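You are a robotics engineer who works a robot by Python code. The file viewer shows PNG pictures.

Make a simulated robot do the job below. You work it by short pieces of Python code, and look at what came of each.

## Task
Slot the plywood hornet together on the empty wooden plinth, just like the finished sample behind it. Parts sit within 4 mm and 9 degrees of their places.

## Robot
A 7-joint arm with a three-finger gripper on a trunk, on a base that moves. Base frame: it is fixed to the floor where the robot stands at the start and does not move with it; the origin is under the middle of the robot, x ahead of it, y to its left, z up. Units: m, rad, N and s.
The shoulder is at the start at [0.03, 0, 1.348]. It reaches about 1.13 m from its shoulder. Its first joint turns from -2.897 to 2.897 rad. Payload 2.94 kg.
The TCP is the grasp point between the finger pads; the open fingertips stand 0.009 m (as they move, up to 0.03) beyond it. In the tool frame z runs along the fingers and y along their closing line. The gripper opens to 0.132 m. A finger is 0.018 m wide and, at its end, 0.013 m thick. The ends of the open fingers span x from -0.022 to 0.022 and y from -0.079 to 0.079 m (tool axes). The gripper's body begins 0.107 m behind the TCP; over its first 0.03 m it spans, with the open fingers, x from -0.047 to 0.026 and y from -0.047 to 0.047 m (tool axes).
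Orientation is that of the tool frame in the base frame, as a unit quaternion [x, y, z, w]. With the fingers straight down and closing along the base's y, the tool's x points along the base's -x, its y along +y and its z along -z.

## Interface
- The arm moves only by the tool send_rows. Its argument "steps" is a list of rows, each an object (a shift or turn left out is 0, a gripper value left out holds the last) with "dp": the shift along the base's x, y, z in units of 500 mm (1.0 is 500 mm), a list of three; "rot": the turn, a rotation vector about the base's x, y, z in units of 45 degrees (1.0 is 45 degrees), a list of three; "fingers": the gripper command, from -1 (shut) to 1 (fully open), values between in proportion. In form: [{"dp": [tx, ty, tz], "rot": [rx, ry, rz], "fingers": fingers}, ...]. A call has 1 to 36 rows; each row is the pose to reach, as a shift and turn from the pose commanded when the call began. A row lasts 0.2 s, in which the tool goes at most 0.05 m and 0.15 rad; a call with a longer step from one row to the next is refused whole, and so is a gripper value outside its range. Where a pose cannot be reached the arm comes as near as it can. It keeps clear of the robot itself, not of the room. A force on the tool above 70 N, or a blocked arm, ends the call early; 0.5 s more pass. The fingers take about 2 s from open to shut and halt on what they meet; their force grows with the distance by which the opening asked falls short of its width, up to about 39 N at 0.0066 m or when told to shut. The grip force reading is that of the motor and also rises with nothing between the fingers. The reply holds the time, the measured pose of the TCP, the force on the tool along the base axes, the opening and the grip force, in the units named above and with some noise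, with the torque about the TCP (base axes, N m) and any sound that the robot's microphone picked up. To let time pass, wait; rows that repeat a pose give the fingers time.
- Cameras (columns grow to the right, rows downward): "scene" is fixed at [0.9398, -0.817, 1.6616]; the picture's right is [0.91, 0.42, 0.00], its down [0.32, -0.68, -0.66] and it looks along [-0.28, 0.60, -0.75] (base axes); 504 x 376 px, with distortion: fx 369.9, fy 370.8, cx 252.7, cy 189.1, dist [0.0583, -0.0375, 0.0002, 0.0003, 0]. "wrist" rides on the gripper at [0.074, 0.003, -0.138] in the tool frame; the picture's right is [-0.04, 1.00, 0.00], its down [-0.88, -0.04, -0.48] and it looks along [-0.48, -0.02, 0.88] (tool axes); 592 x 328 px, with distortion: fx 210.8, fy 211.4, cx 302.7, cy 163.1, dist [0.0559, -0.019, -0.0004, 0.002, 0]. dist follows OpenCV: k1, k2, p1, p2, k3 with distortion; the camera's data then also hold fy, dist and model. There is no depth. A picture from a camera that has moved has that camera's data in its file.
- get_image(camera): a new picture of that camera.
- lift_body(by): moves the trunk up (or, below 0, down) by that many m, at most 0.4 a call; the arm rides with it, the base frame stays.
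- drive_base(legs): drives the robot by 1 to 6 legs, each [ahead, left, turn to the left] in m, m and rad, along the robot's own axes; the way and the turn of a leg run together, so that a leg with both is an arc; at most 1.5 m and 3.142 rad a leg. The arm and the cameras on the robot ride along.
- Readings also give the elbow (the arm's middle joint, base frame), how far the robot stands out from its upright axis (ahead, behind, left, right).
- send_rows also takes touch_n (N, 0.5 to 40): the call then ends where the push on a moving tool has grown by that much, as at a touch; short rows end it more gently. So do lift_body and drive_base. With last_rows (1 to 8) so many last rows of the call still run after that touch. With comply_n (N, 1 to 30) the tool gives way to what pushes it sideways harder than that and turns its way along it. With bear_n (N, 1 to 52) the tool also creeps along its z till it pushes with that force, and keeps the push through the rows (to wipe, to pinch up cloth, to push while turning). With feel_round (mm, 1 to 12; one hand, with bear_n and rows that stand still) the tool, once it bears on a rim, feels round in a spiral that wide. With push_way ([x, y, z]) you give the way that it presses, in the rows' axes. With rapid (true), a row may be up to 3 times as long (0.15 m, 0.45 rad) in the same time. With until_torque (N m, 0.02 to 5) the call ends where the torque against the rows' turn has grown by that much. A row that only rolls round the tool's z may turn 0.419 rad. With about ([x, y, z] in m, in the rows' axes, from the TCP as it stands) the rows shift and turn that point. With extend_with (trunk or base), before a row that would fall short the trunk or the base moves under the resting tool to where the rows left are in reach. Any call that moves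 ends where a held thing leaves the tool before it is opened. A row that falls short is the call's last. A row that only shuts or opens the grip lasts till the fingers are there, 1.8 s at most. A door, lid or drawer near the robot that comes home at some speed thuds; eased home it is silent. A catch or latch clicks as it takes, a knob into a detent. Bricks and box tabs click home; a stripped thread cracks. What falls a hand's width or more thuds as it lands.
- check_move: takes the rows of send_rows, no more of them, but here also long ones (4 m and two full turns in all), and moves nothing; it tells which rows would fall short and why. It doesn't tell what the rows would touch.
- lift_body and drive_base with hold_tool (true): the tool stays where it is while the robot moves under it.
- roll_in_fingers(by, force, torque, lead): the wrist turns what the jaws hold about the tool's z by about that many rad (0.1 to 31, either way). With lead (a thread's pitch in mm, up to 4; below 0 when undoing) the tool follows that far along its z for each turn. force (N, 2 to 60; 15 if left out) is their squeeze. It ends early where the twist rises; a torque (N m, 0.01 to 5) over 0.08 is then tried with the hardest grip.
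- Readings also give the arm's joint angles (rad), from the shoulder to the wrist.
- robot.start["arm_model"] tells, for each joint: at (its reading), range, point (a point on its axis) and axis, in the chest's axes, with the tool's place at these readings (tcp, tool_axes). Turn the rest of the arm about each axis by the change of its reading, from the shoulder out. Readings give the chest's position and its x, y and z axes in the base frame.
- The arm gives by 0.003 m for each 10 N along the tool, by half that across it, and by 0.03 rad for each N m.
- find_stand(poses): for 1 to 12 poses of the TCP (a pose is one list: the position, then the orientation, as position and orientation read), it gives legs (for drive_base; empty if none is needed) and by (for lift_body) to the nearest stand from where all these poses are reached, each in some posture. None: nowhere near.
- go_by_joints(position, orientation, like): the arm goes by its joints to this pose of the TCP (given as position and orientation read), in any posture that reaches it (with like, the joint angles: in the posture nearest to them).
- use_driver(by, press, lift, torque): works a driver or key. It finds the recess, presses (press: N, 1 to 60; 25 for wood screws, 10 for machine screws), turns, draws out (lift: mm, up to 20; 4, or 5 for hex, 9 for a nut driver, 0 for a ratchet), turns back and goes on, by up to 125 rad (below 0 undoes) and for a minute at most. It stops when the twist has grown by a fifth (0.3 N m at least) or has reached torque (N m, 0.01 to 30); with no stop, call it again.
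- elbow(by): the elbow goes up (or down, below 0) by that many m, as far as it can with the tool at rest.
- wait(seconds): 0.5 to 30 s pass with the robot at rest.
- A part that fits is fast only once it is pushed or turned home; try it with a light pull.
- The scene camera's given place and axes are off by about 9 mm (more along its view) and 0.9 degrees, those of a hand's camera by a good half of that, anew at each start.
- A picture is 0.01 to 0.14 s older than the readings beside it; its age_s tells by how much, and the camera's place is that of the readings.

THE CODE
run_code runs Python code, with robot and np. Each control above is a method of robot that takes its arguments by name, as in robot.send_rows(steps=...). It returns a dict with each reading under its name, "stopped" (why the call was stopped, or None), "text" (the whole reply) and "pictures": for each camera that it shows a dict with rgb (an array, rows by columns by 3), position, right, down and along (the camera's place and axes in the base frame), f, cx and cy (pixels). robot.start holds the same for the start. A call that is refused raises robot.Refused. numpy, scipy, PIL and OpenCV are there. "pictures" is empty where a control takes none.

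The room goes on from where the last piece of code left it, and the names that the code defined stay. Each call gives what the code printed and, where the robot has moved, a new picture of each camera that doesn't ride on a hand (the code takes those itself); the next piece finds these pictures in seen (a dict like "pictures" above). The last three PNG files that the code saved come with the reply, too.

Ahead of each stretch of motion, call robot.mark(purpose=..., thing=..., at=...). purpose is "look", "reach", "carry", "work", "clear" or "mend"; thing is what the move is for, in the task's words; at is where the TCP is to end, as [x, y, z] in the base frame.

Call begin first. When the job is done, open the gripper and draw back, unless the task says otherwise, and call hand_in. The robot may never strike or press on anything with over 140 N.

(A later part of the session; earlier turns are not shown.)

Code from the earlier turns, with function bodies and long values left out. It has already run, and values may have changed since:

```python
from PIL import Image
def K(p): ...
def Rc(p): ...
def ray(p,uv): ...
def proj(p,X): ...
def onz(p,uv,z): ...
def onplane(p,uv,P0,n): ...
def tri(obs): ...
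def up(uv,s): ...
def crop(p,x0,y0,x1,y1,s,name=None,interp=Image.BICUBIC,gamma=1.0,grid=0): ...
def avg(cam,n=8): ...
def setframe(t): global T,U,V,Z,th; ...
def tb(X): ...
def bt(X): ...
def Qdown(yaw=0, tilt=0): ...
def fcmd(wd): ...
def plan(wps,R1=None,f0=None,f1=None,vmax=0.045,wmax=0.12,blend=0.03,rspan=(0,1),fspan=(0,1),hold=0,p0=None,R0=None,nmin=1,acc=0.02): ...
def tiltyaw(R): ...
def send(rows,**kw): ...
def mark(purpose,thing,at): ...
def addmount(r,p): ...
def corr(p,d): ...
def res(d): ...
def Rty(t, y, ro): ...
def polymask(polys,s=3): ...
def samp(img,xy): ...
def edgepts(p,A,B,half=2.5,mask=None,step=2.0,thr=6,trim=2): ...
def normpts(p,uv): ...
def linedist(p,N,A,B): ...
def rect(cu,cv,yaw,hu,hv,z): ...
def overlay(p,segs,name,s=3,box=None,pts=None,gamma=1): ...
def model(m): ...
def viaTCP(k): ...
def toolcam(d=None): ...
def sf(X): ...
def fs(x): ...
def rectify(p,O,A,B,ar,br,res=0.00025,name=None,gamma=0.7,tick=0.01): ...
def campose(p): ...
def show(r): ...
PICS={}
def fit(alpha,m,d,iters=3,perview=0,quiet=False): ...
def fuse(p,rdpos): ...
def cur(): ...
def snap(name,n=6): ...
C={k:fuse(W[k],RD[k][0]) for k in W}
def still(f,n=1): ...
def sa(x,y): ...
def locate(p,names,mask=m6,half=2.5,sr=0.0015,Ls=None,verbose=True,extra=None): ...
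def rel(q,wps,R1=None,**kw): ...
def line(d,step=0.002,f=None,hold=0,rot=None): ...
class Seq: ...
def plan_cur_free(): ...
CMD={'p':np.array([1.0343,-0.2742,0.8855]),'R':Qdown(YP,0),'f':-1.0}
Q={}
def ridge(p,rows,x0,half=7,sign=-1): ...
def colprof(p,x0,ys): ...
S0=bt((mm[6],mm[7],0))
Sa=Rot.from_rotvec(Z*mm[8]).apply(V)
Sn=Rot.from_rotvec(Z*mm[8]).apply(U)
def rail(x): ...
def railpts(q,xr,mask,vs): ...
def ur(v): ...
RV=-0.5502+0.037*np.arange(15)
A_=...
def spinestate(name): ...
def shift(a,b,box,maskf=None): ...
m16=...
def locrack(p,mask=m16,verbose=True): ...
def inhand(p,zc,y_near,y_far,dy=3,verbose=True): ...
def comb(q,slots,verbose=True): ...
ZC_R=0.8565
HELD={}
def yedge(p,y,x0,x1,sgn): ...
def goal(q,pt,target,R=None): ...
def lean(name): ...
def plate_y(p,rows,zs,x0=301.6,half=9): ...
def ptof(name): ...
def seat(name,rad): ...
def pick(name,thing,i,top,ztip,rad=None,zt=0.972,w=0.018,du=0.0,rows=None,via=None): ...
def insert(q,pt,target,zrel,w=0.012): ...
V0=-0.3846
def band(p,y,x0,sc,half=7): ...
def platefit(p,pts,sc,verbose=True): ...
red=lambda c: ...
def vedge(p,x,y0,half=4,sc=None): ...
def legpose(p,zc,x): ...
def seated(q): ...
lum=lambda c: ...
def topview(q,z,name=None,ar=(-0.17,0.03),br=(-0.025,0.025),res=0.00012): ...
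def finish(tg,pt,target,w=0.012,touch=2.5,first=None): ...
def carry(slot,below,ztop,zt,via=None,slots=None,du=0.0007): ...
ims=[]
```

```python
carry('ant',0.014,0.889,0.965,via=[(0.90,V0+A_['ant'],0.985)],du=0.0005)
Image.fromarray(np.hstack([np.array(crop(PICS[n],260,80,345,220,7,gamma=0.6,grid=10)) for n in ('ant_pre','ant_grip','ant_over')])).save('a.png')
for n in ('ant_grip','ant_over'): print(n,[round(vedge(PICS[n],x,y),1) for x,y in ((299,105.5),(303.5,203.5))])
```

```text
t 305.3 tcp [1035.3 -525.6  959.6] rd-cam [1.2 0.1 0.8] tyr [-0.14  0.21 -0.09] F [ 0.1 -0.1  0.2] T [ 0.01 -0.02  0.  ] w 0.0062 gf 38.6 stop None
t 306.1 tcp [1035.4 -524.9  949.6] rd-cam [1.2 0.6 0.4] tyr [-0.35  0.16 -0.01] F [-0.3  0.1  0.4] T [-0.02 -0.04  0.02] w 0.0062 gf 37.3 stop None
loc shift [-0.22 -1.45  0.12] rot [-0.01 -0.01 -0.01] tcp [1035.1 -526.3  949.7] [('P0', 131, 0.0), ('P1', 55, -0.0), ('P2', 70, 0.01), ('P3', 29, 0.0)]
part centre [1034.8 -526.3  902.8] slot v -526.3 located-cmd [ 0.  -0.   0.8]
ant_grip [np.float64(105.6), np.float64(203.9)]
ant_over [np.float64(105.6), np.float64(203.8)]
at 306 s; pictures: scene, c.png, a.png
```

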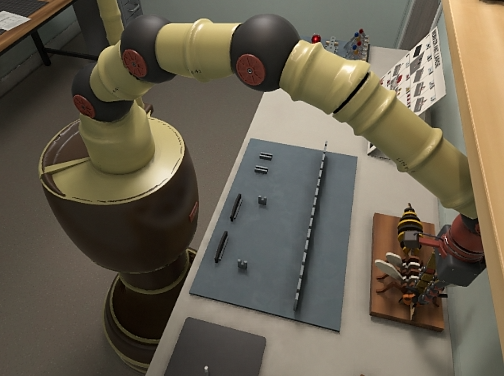

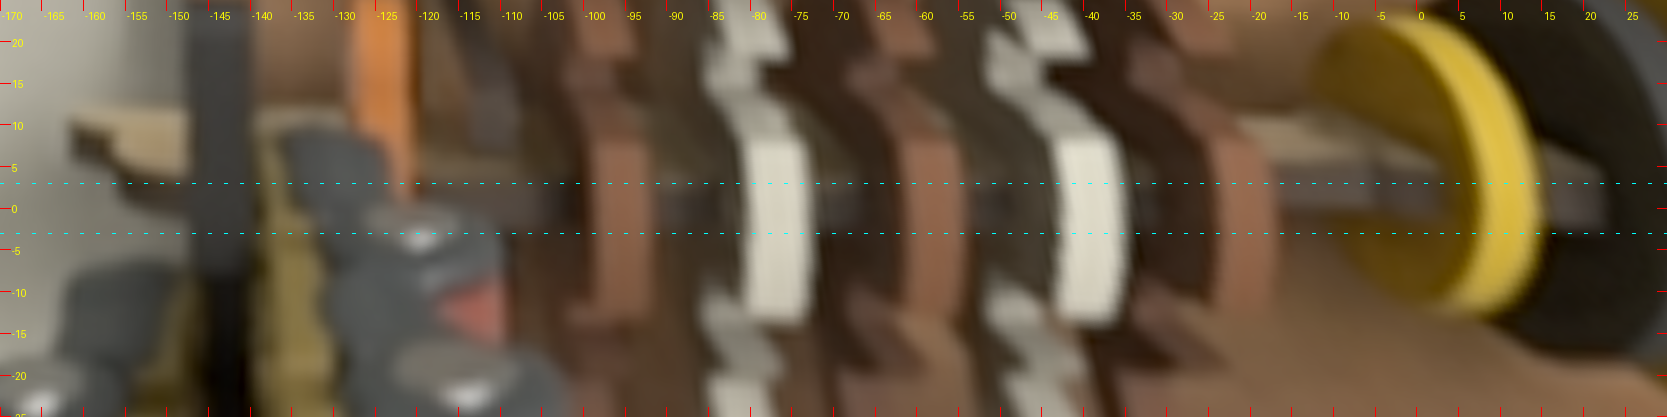

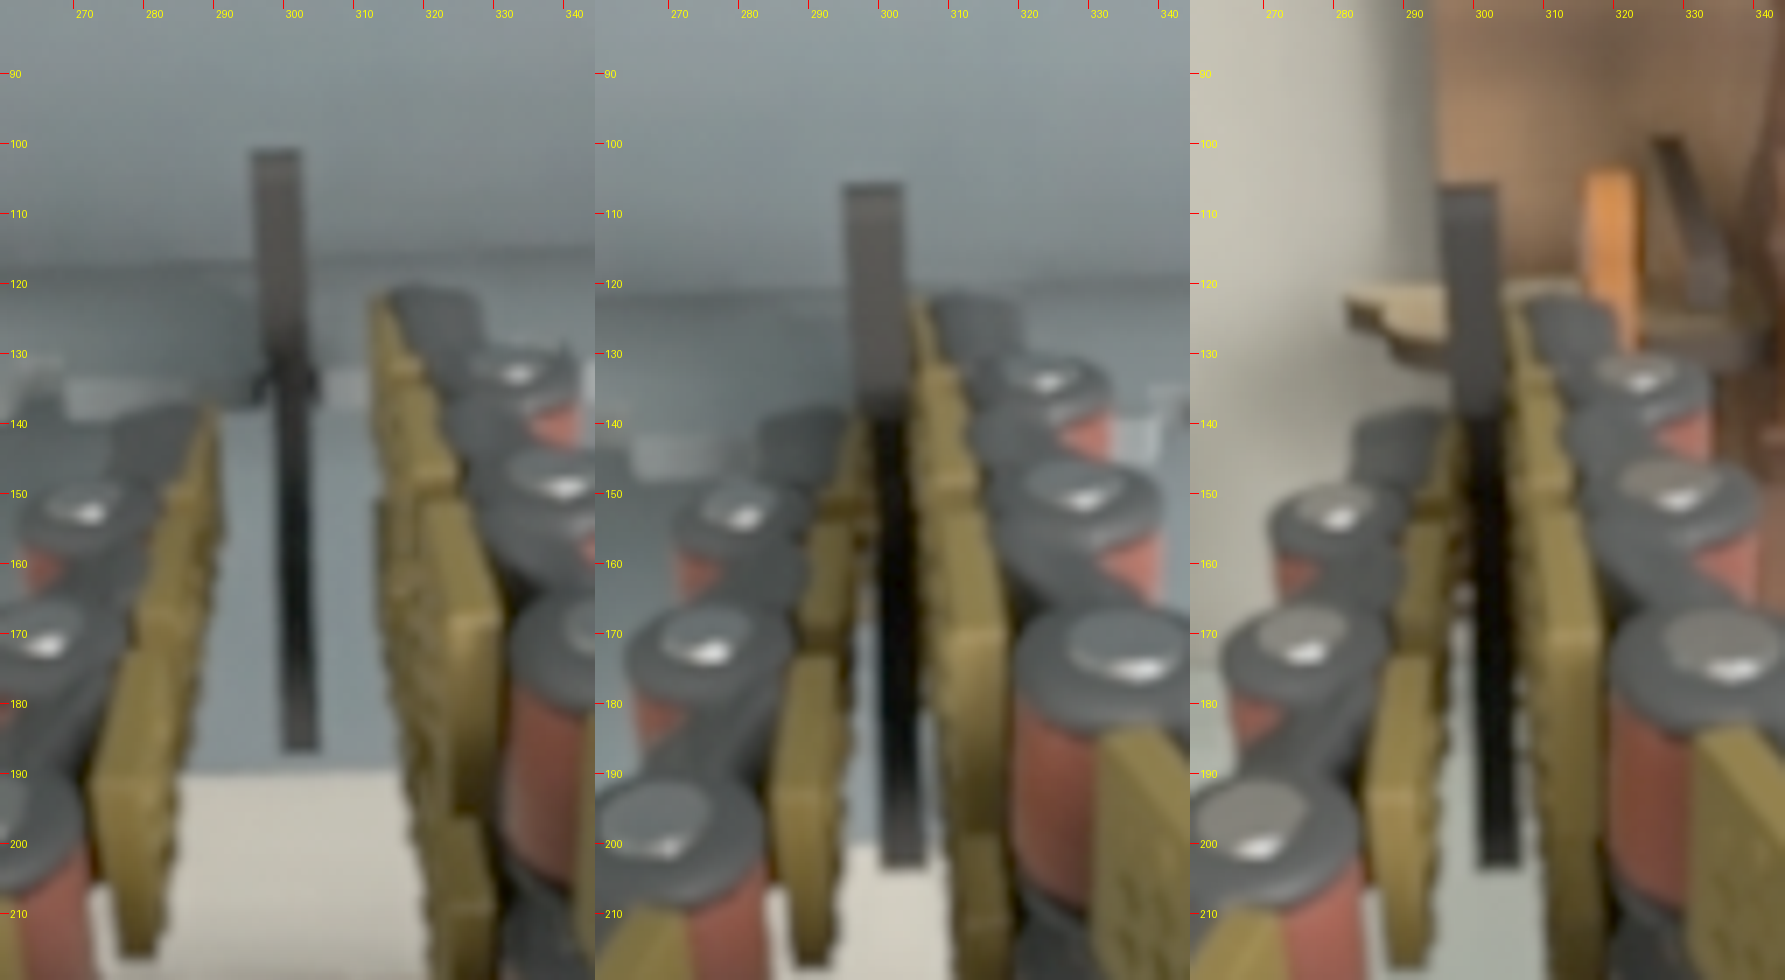

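```python
pt=np.array([HELD['x'],0.0,HELD['zc']]); aim=np.array((1.0342,-0.3844+A_['ant']))
tg=goal(HELD['q'],pt,(aim[0],aim[1],0.8855)); tg[0]+=0.0003
mark('work','antennae into their slot',tg+[0,0,-0.006])
r=Seq().lin(tg,0.004).go(touch_n=2.0)
p=snap('ant_low'); q=locate(p,['P0','P1','P2','P3']); HELD['q']=q
print('part centre',(tb(q['tp']+q['tR'].apply(pt))*1000).round(1),'aim',aim*1000)
topview(q,0.884,name='c.png',ar=(-0.175,-0.06),res=0.00008)
crop(p,260,80,345,220,7,gamma=0.6,grid=10).save('a.png')
```

```text
t 307.7 tcp [1034.1 -525.2  927.2] rd-cam [1.1 1.1 0.6] tyr [-0.29  0.23  0.04] F [-0.2  0.  -0.3] T [ 0.02 -0.02  0.  ] w 0.0062 gf 38.2 stop None
loc shift [-0.06 -0.84 -0.92] rot [-0.02 -0.   -0.06] tcp [1034.1 -526.1  926.3] [('P0', 134, 0.0), ('P1', 29, 0.0), ('P2', 62, 0.01), ('P3', 30, 0.01)]
part centre [1033.8 -526.1  884.4] aim [1034.2 -526.1]
at 308 s; pictures: scene, c.png, a.png
```

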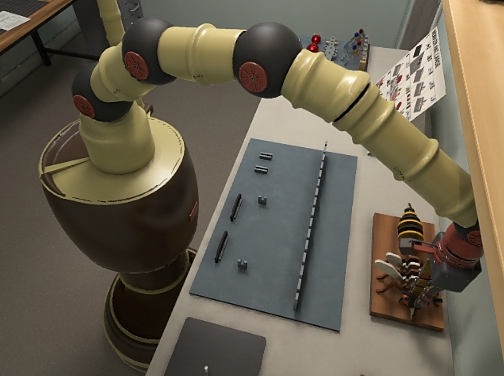

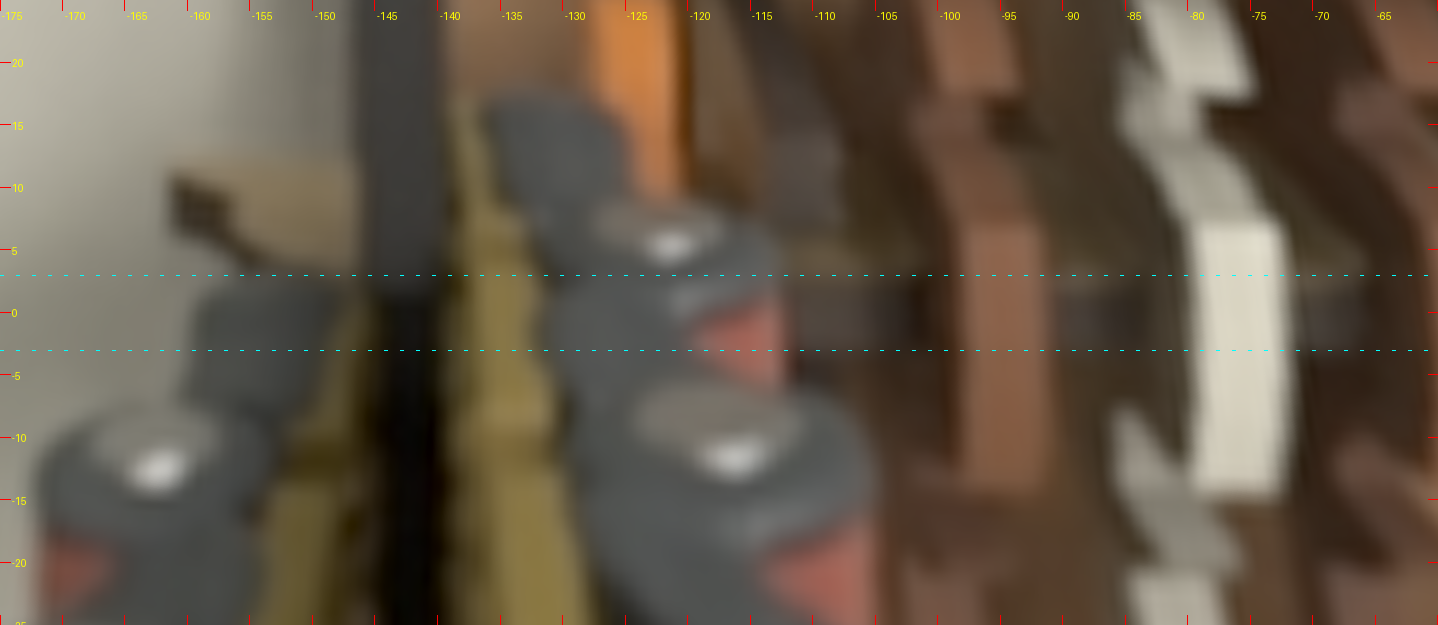

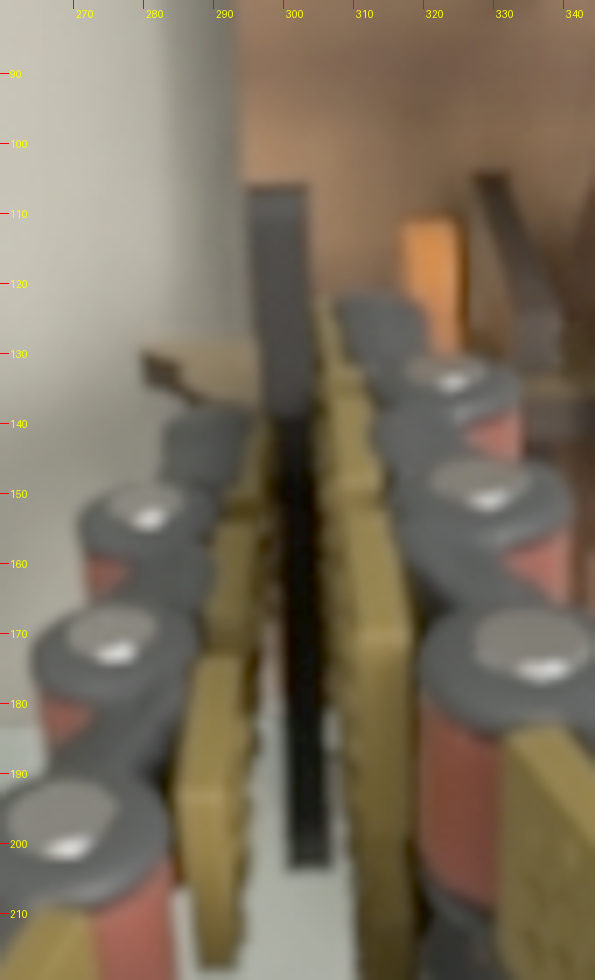

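```python
tg=CMD['p']+[0.0005,0,-0.0049]
mark('work','antennae into their slot',tg)
r=Seq().lin(tg,0.0017).go(touch_n=2.0)
p=snap('ant_in',3); q=locate(p,['P0','P1','P2','P3']); print('part centre',(tb(q['tp']+q['tR'].apply(pt))*1000).round(1))
ims=[crop(p,260,80,345,220,7,gamma=0.6,grid=10)]
if not r['stopped']:
    mark('clear','antennae',CMD['p']); Seq().grip(0.0105).go()
    p=snap('ant_rel',4); HELD['qrel']=locate(p,['P0','P1','P2','P3'],mask=m16); ims.append(crop(p,260,80,345,220,7,gamma=0.6,grid=10))
    print(seated(HELD['qrel']),[round(vedge(p,x,y,5),1) for x,y in ((299,103),(303.5,197))])
Image.fromarray(np.hstack([np.array(x) for x in ims])).save('a.png')
```

```text
t 308.7 tcp [1035.3 -526.6  922.7] rd-cam [1.8 1.4 0.9] tyr [-0.19  0.12 -0.06] F [ 1.  -0.8  0.8] T [ 0.02 -0.   -0.04] w 0.0062 gf 37.8 stop None
loc shift [-0.38  0.04 -0.57] rot [0.01 0.02 0.02] tcp [1034.9 -526.5  922.1] [('P0', 132, -0.04), ('P1', 21, 0.01), ('P2', 69, -0.07), ('P3', 30, 0.02)]
part centre [1034.6 -526.6  880.2]
t 309.7 tcp [1035.3 -526.5  922.7] rd-cam [1.8 1.4 1. ] tyr [-0.25  0.12 -0.03] F [0.1 0.5 0.4] T [0.01 0.02 0.03] w 0.0108 gf 0.0 stop None
    ['mean force: [-0.11, -0.07, -0.05]']
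loc shift [-0.35  0.01 -0.6 ] rot [0.02 0.01 0.02] tcp [1035.  -526.5  922.1] [('P0', 132, -0.04), ('P1', 23, 0.04), ('P2', 69, -0.08), ('P3', 33, 0.04)]
(np.float64(0.052845135901704345), np.float64(0.00025824002742217523)) [np.float64(101.6), np.float64(195.4)]
at 310 s; pictures: scene, a.png
```

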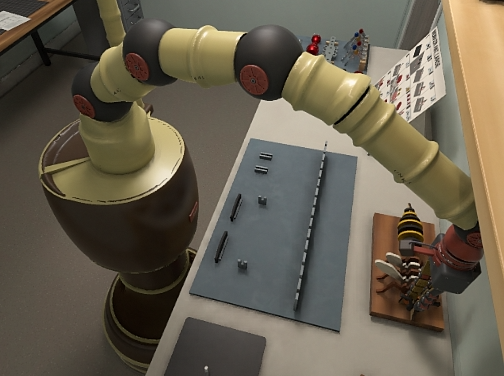

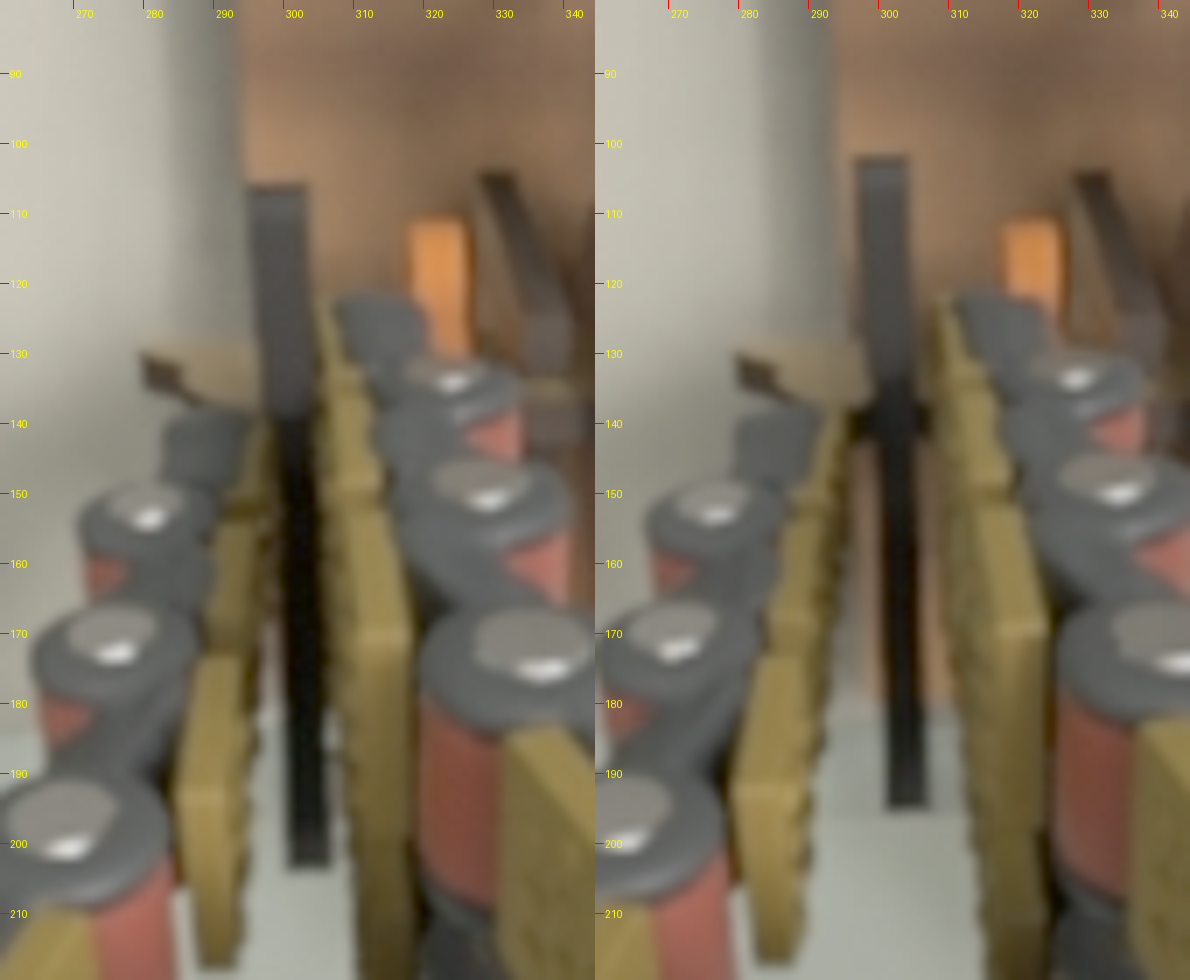

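```python
cands={'Q6':Q[6],'Q7':Q[7],'Q8':Q[8],'Q9':Q[9],'Q1':Q[1]}
cands.update({k:PICS[k] for k in ('post1_pre','post2_pre','post2_grip','spine_pre','spine_grip')})
ims=[]
for k,q in cands.items():
    uv=proj(q,bt(np.array([[0.557,-0.44,0.82],[0.557,-0.31,0.82]]))); print(k,tb(q['position']).round(3),uv.round(0).tolist())
Image.fromarray(np.vstack([np.hstack([np.array(crop(cands[k],0,0,592,328,1,gamma=0.7)) for k in ks]) for ks in (['Q6','Q7','Q8'],['Q9','Q1','post1_pre'],['post2_pre','spine_pre','spine_grip'])])).save('a.png')
crop(C[3],140,30,300,130,10,gamma=0.55,grid=10).save('b.png')
crop(C[4],0,0,592,328,3,gamma=0.6,grid=20).save('c.png')
```

```text
Q6 [ 0.625 -0.241  1.129] [[119.0, -17.0], [236.0, -21.0]]
Q7 [ 0.521 -0.137  1.062] [[24.0, 97.0], [143.0, 92.0]]
Q8 [ 0.565 -0.186  1.125] [[97.0, 48.0], [202.0, 44.0]]
Q9 [ 0.523 -0.068  1.055] [[-35.0, 101.0], [75.0, 94.0]]
Q1 [ 0.469 -0.778  1.288] [[467.0, 87.0], [534.0, 83.0]]
post1_pre [ 0.522 -0.136  1.062] [[24.0, 97.0], [143.0, 92.0]]
post2_pre [ 0.525 -0.069  1.056] [[-35.0, 100.0], [75.0, 92.0]]
post2_grip [ 0.527 -0.067  1.023] [[-65.0, 108.0], [42.0, 98.0]]
spine_pre [ 0.628 -0.457  1.026] [[385.0, 64.0], [370.0, 187.0]]
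spine_grip [ 0.63  -0.455  0.992] [[403.0, 63.0], [380.0, 204.0]]
at 310 s; pictures: a.png, b.png, c.png
```

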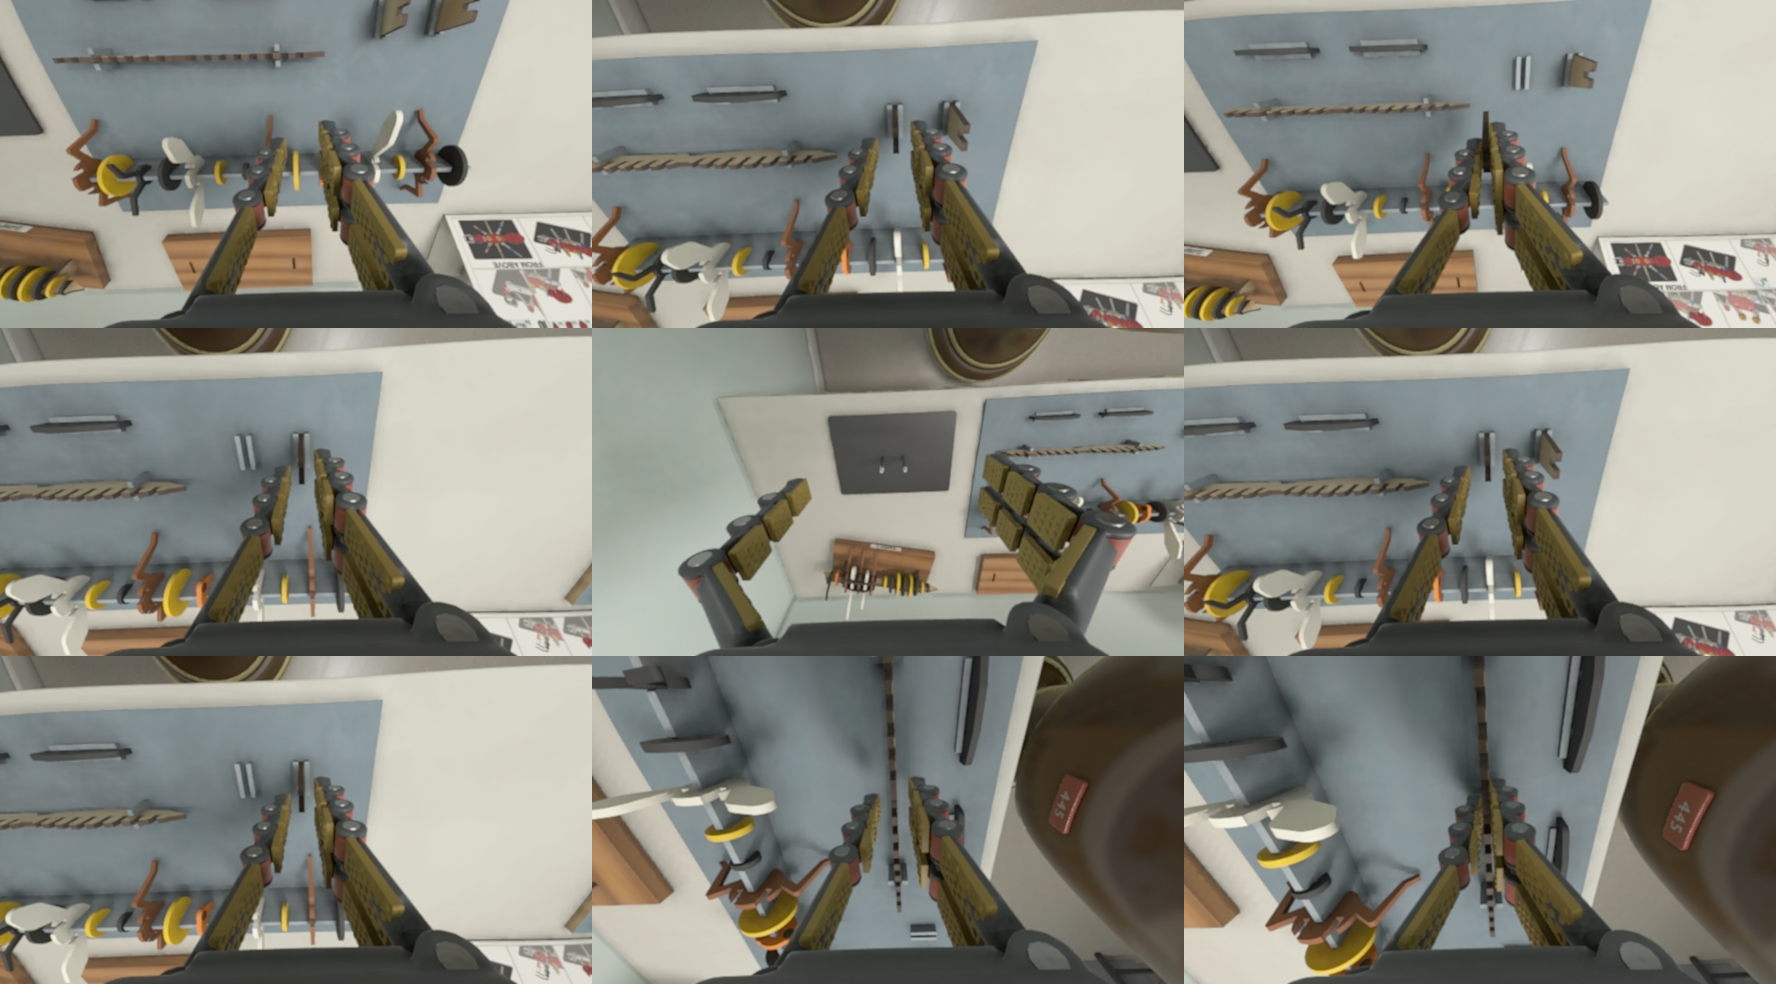

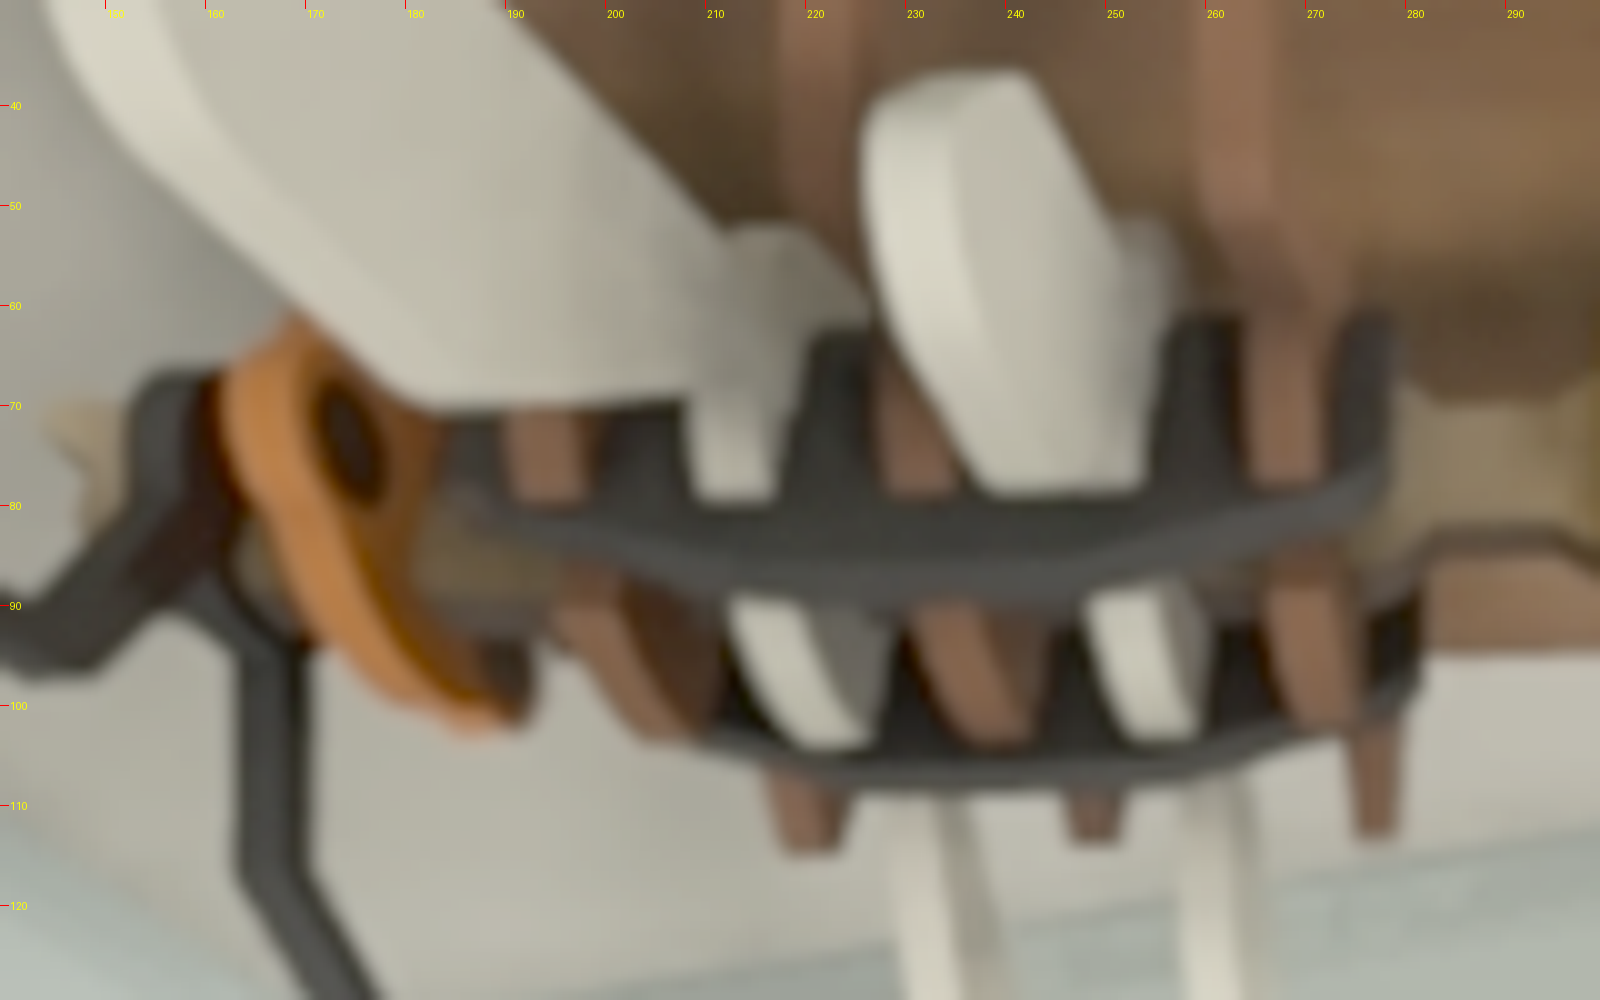

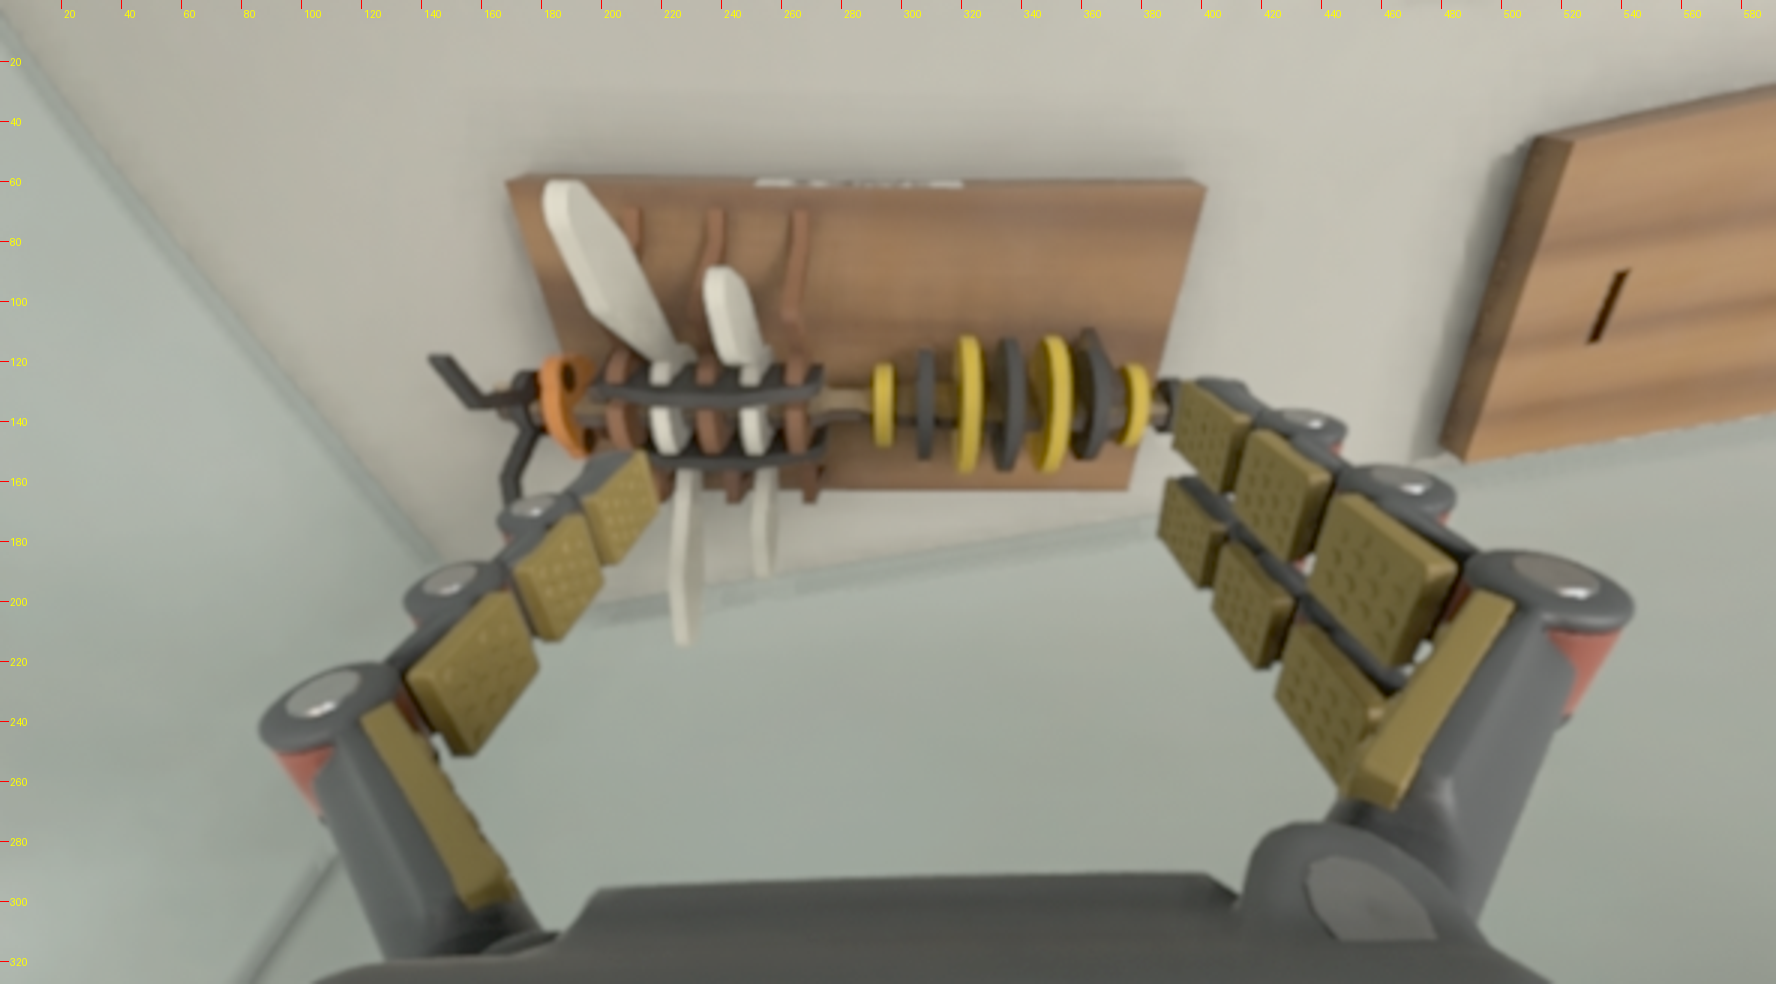

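```python
print(S0,Sa,Sn,tb(S0),tb(Sa),tb(Sn))
ims=[]
for k in (3,4):
    for n in (0.0177,):
        sg=np.sign((C[k]['position']-S0)@Sn)
        ims.append(np.array(rectify(C[k],np.array([S0[0],S0[1],0])+sg*n*Sn,Sa,Z,(-0.14,0.02),(0.85,0.925),res=0.0001,gamma=0.55,tick=0.005)))
Image.fromarray(np.vstack(ims)).save('a.png')
s=avg('scene',12)
Image.fromarray(np.hstack([np.array(crop(s,205,180,255,270,10,gamma=0.6,grid=10)),np.array(crop(Q[10],345,0,405,112,8,gamma=0.6,grid=10).resize((482,900)))])).save('b.png')
Image.fromarray(np.vstack([np.array(crop(Q[7],0,70,210,120,8,gamma=0.6,grid=10)),np.array(crop(Q[8],40,25,250,75,8,gamma=0.6,grid=10)),np.array(crop(Q[9],0,70,210,120,8,gamma=0.6,grid=10))])).save('c.png')
```

```text
[ 1.1194 -0.6488  0.    ] [0.0386 0.9993 0.    ] [ 0.9993 -0.0386  0.    ] [ 0.9839 -0.8402  0.    ] [0.2184 0.9759 0.    ] [ 0.9759 -0.2184  0.    ]
at 310 s; pictures: a.png, b.png, c.png
```

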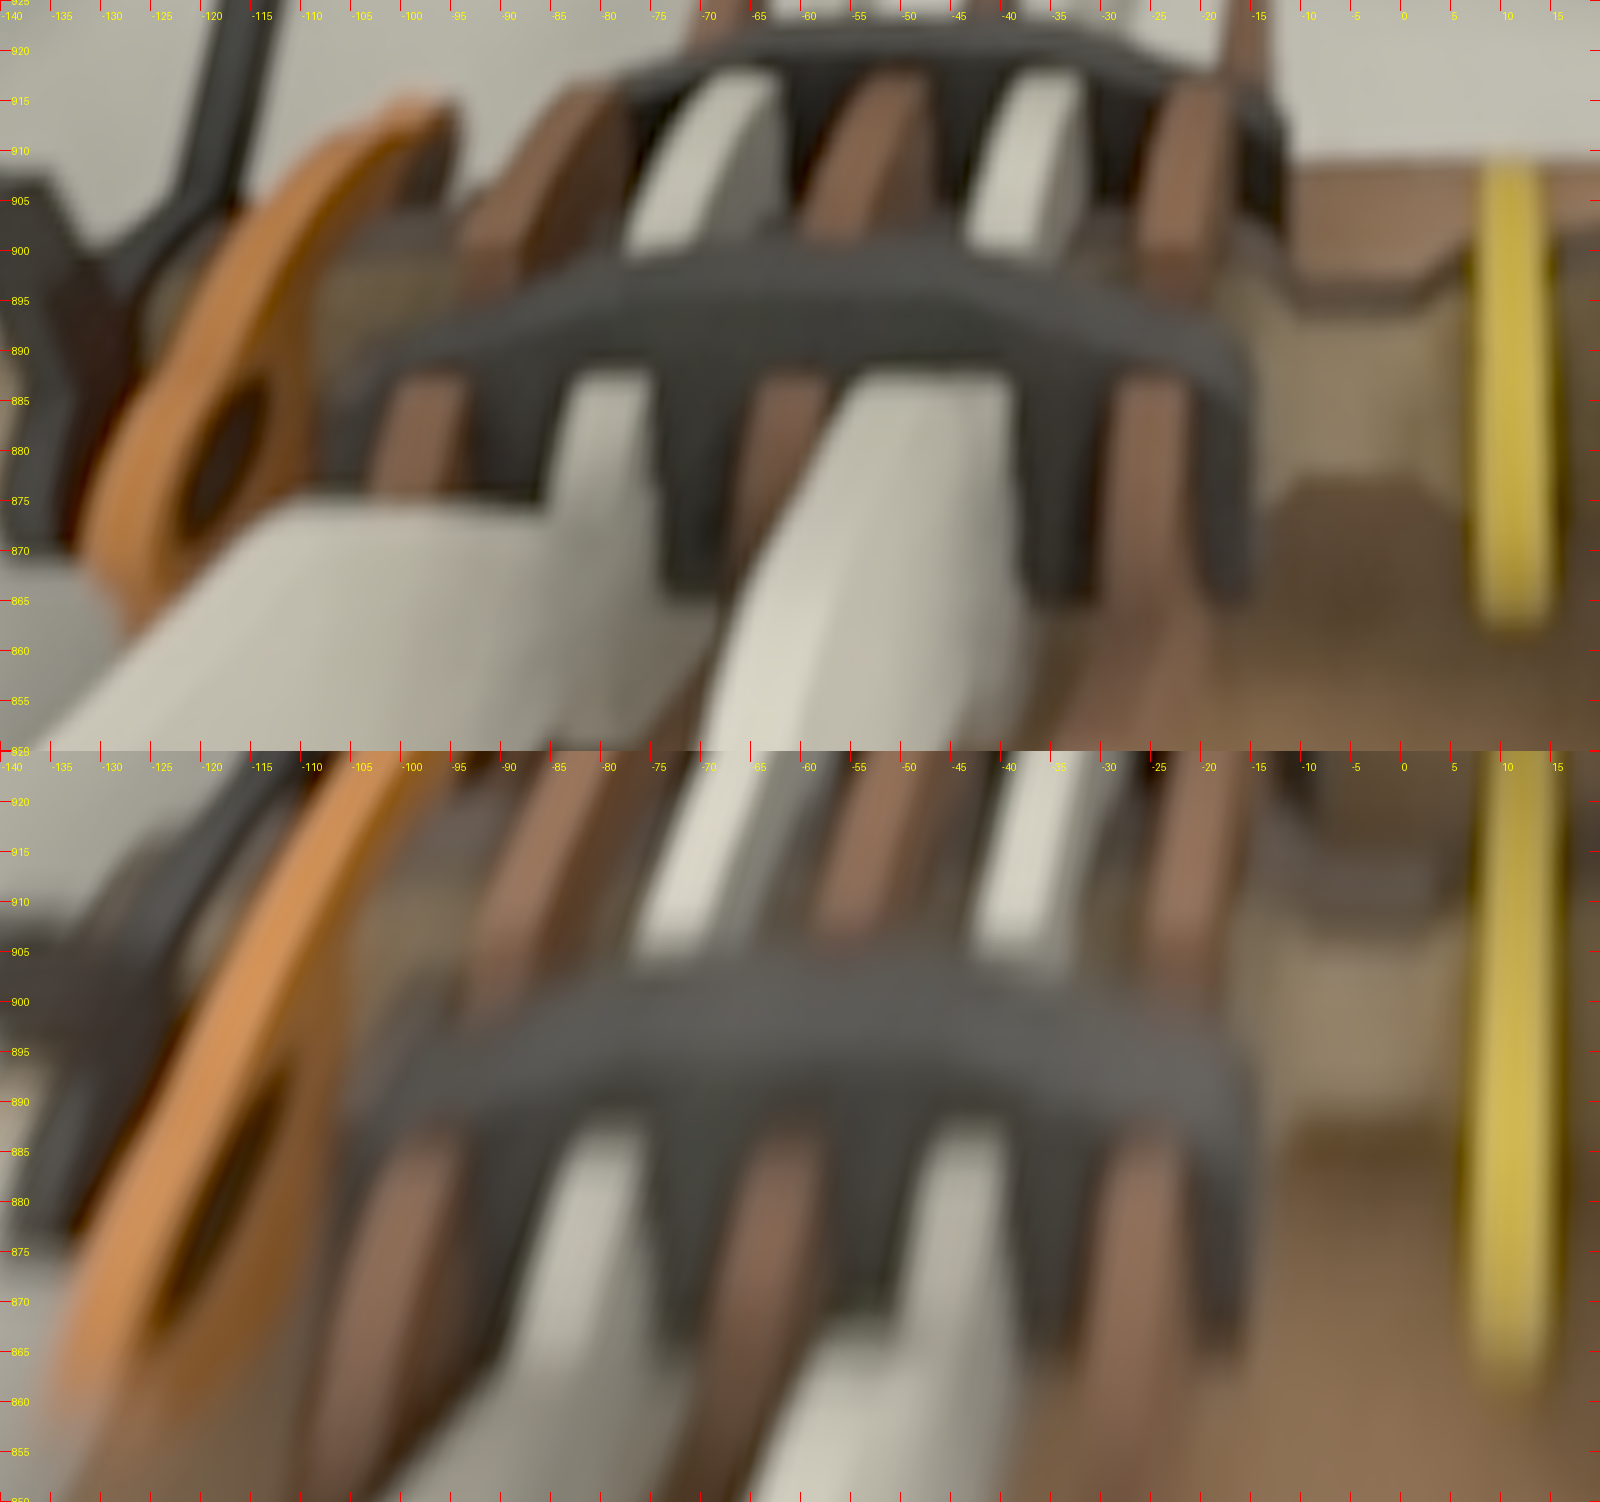

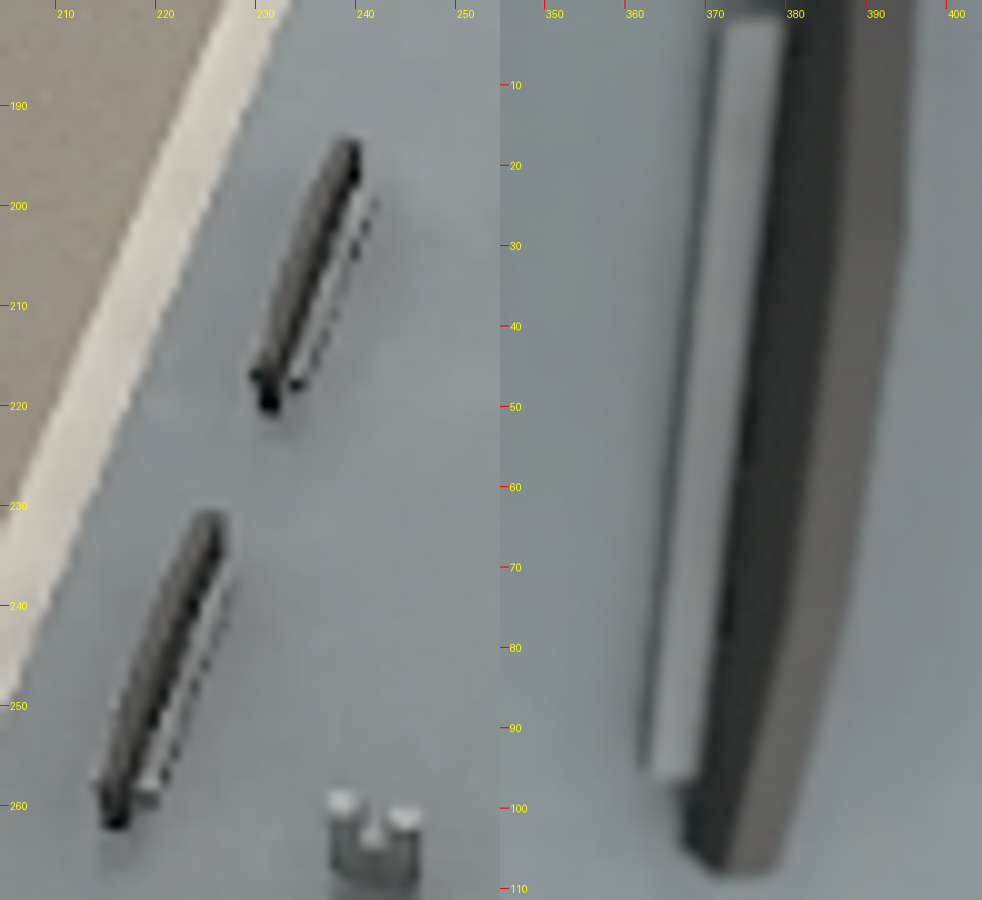

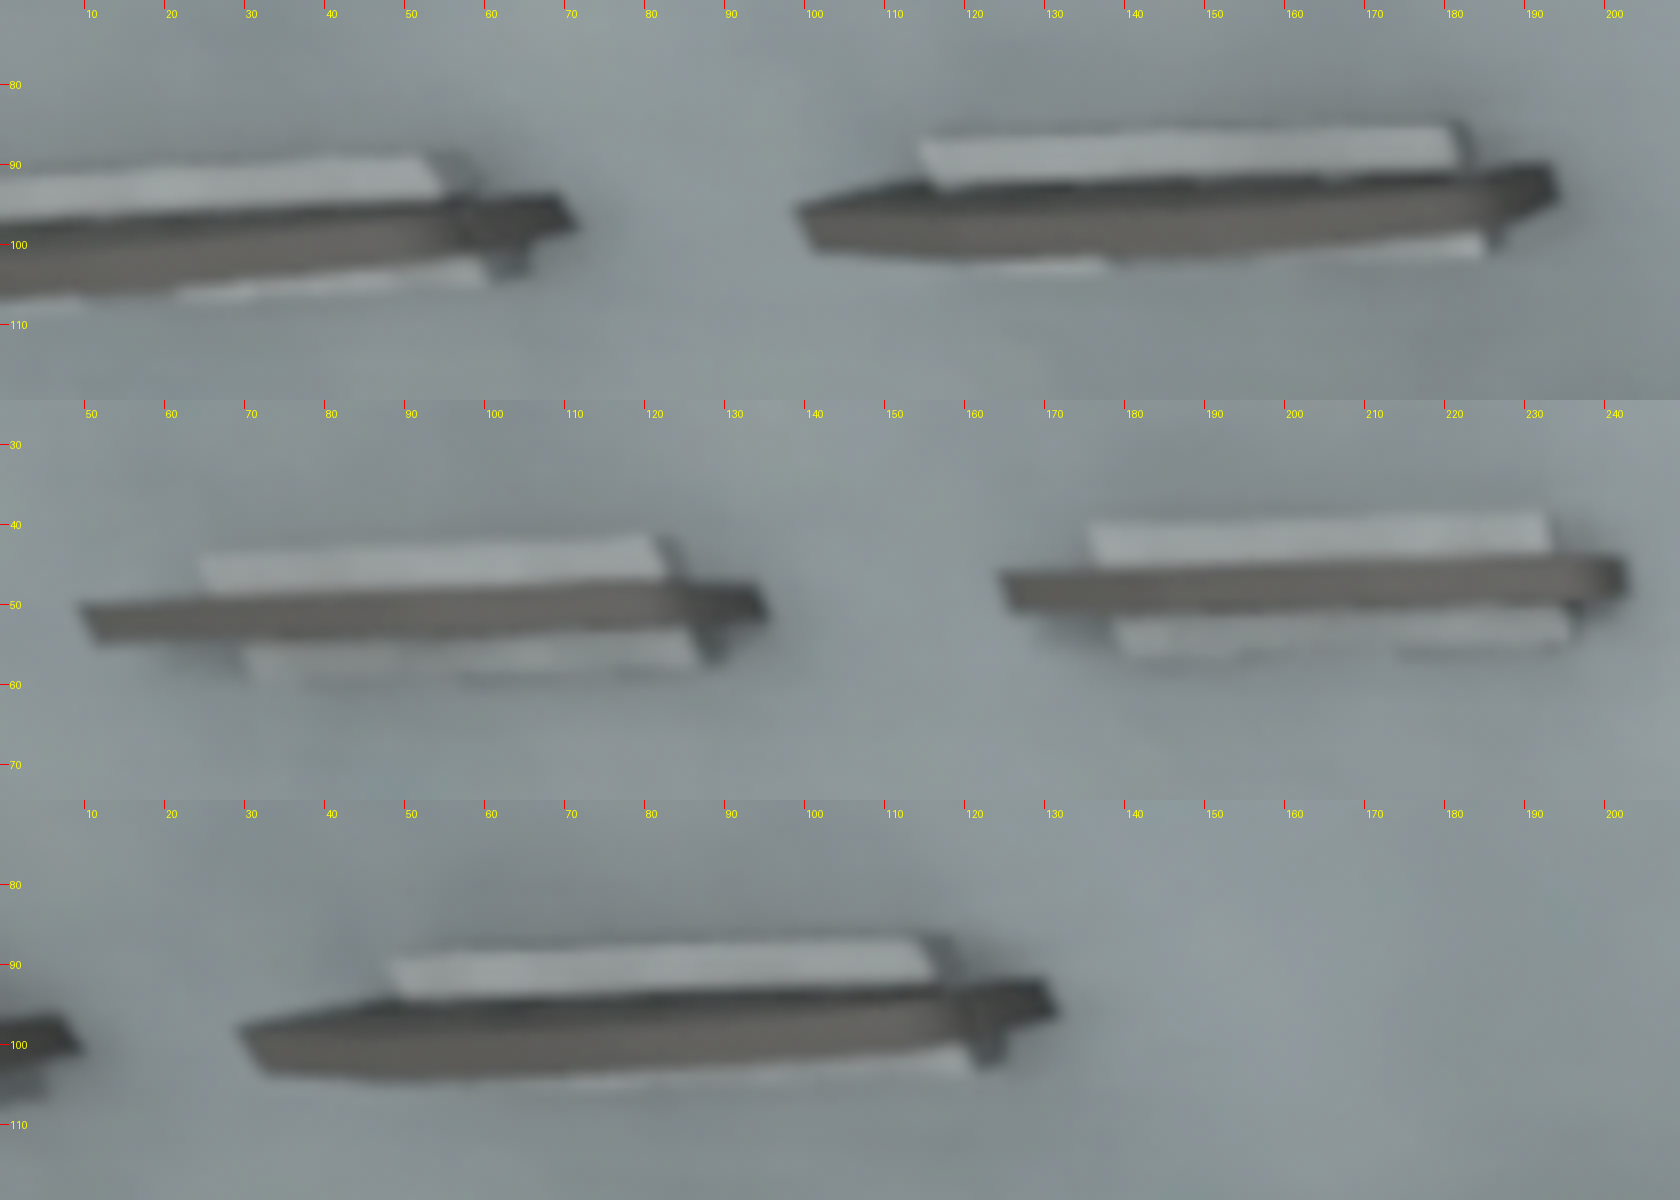

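```python
print('holder corners')
for obs in ([(Q[7],(114.1,87.2)),(Q[8],(175.2,39.9)),(Q[9],(47.6,89.6))],[(Q[7],(180.3,85.1)),(Q[8],(232.5,38.6)),(Q[9],(114,86.6))],[(Q[7],(52.3,88.8)),(Q[8],(120.7,41.5))],[(Q[7],(60.4,105.3)),(Q[8],(127.2,57.7)),(Q[10],(363.2,96.7))],[(Q[8],(71.5,60)),(Q[10],(372.3,1.8))]):
    X,e=tri(obs); print(tb(X).round(4),e)
print('strip ends')
for obs in ([(Q[7],(98.7,95.4)),(Q[8],(163.8,45.8)),(Q[9],(28.9,98))],[(Q[7],(193.3,89.8)),(Q[8],(242.6,44.3)),(Q[9],(130.2,91.6))],[(Q[7],(72,98.3)),(Q[8],(135.7,52.2)),(Q[9],(10.2,101.3)),(Q[10],(367,105))]):
    X,e=tri(obs); print(tb(X).round(4),e)
PROF=np.array([(-45.5,0),(-45.5,20),(-42,22.5),(-17,30),(17,30),(42,22.5),(45.5,20),(45.5,0),(-45.5,0)])/1000
def stripsegs(c,yaw):
    a=np.array([-np.sin(yaw),np.cos(yaw),0]); n=np.array([np.cos(yaw),np.sin(yaw),0]); S=[]
    for k in (-0.003,0.003):
        P=[bt(np.array(c)+k*n+x*a+[0,0,z]) for x,z in PROF]; S+=list(zip(P[:-1],P[1:]))
    return S
```

```text
holder corners
[ 0.5517 -0.345   0.8124] [array([-0.3, -0.1]), array([0.4, 0.6]), array([-0.4, -0.5])]
[ 0.5522 -0.2737  0.8111] [array([-0.4, -0.1]), array([0.2, 0.1]), array([0.2, 0. ])]
[ 0.5507 -0.4144  0.8106] [array([-0.3, -0.2]), array([0.3, 0.3])]
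[ 0.5687 -0.4125  0.8134] [array([0.2, 0.2]), array([0.2, 0.1]), array([ 0.4, -0.2])]
[ 0.5687 -0.4848  0.8132] [array([0.3, 0.3]), array([ 0.5, -0.2])]
strip ends
[ 0.5576 -0.3539  0.8258] [array([-0.7, -0.1]), array([0.4, 0.3]), array([ 0.2, -0.2])]
[ 0.5586 -0.2638  0.805 ] [array([-0.1,  0. ]), array([0., 0.]), array([ 0., -0.])]
[ 0.5628 -0.4028  0.8068] [array([-0.4,  0.2]), array([0.7, 0. ]), array([-0.4, -0.1]), array([-0. , -0.2])]
at 310 s; pictures: none, as the robot has not moved
```

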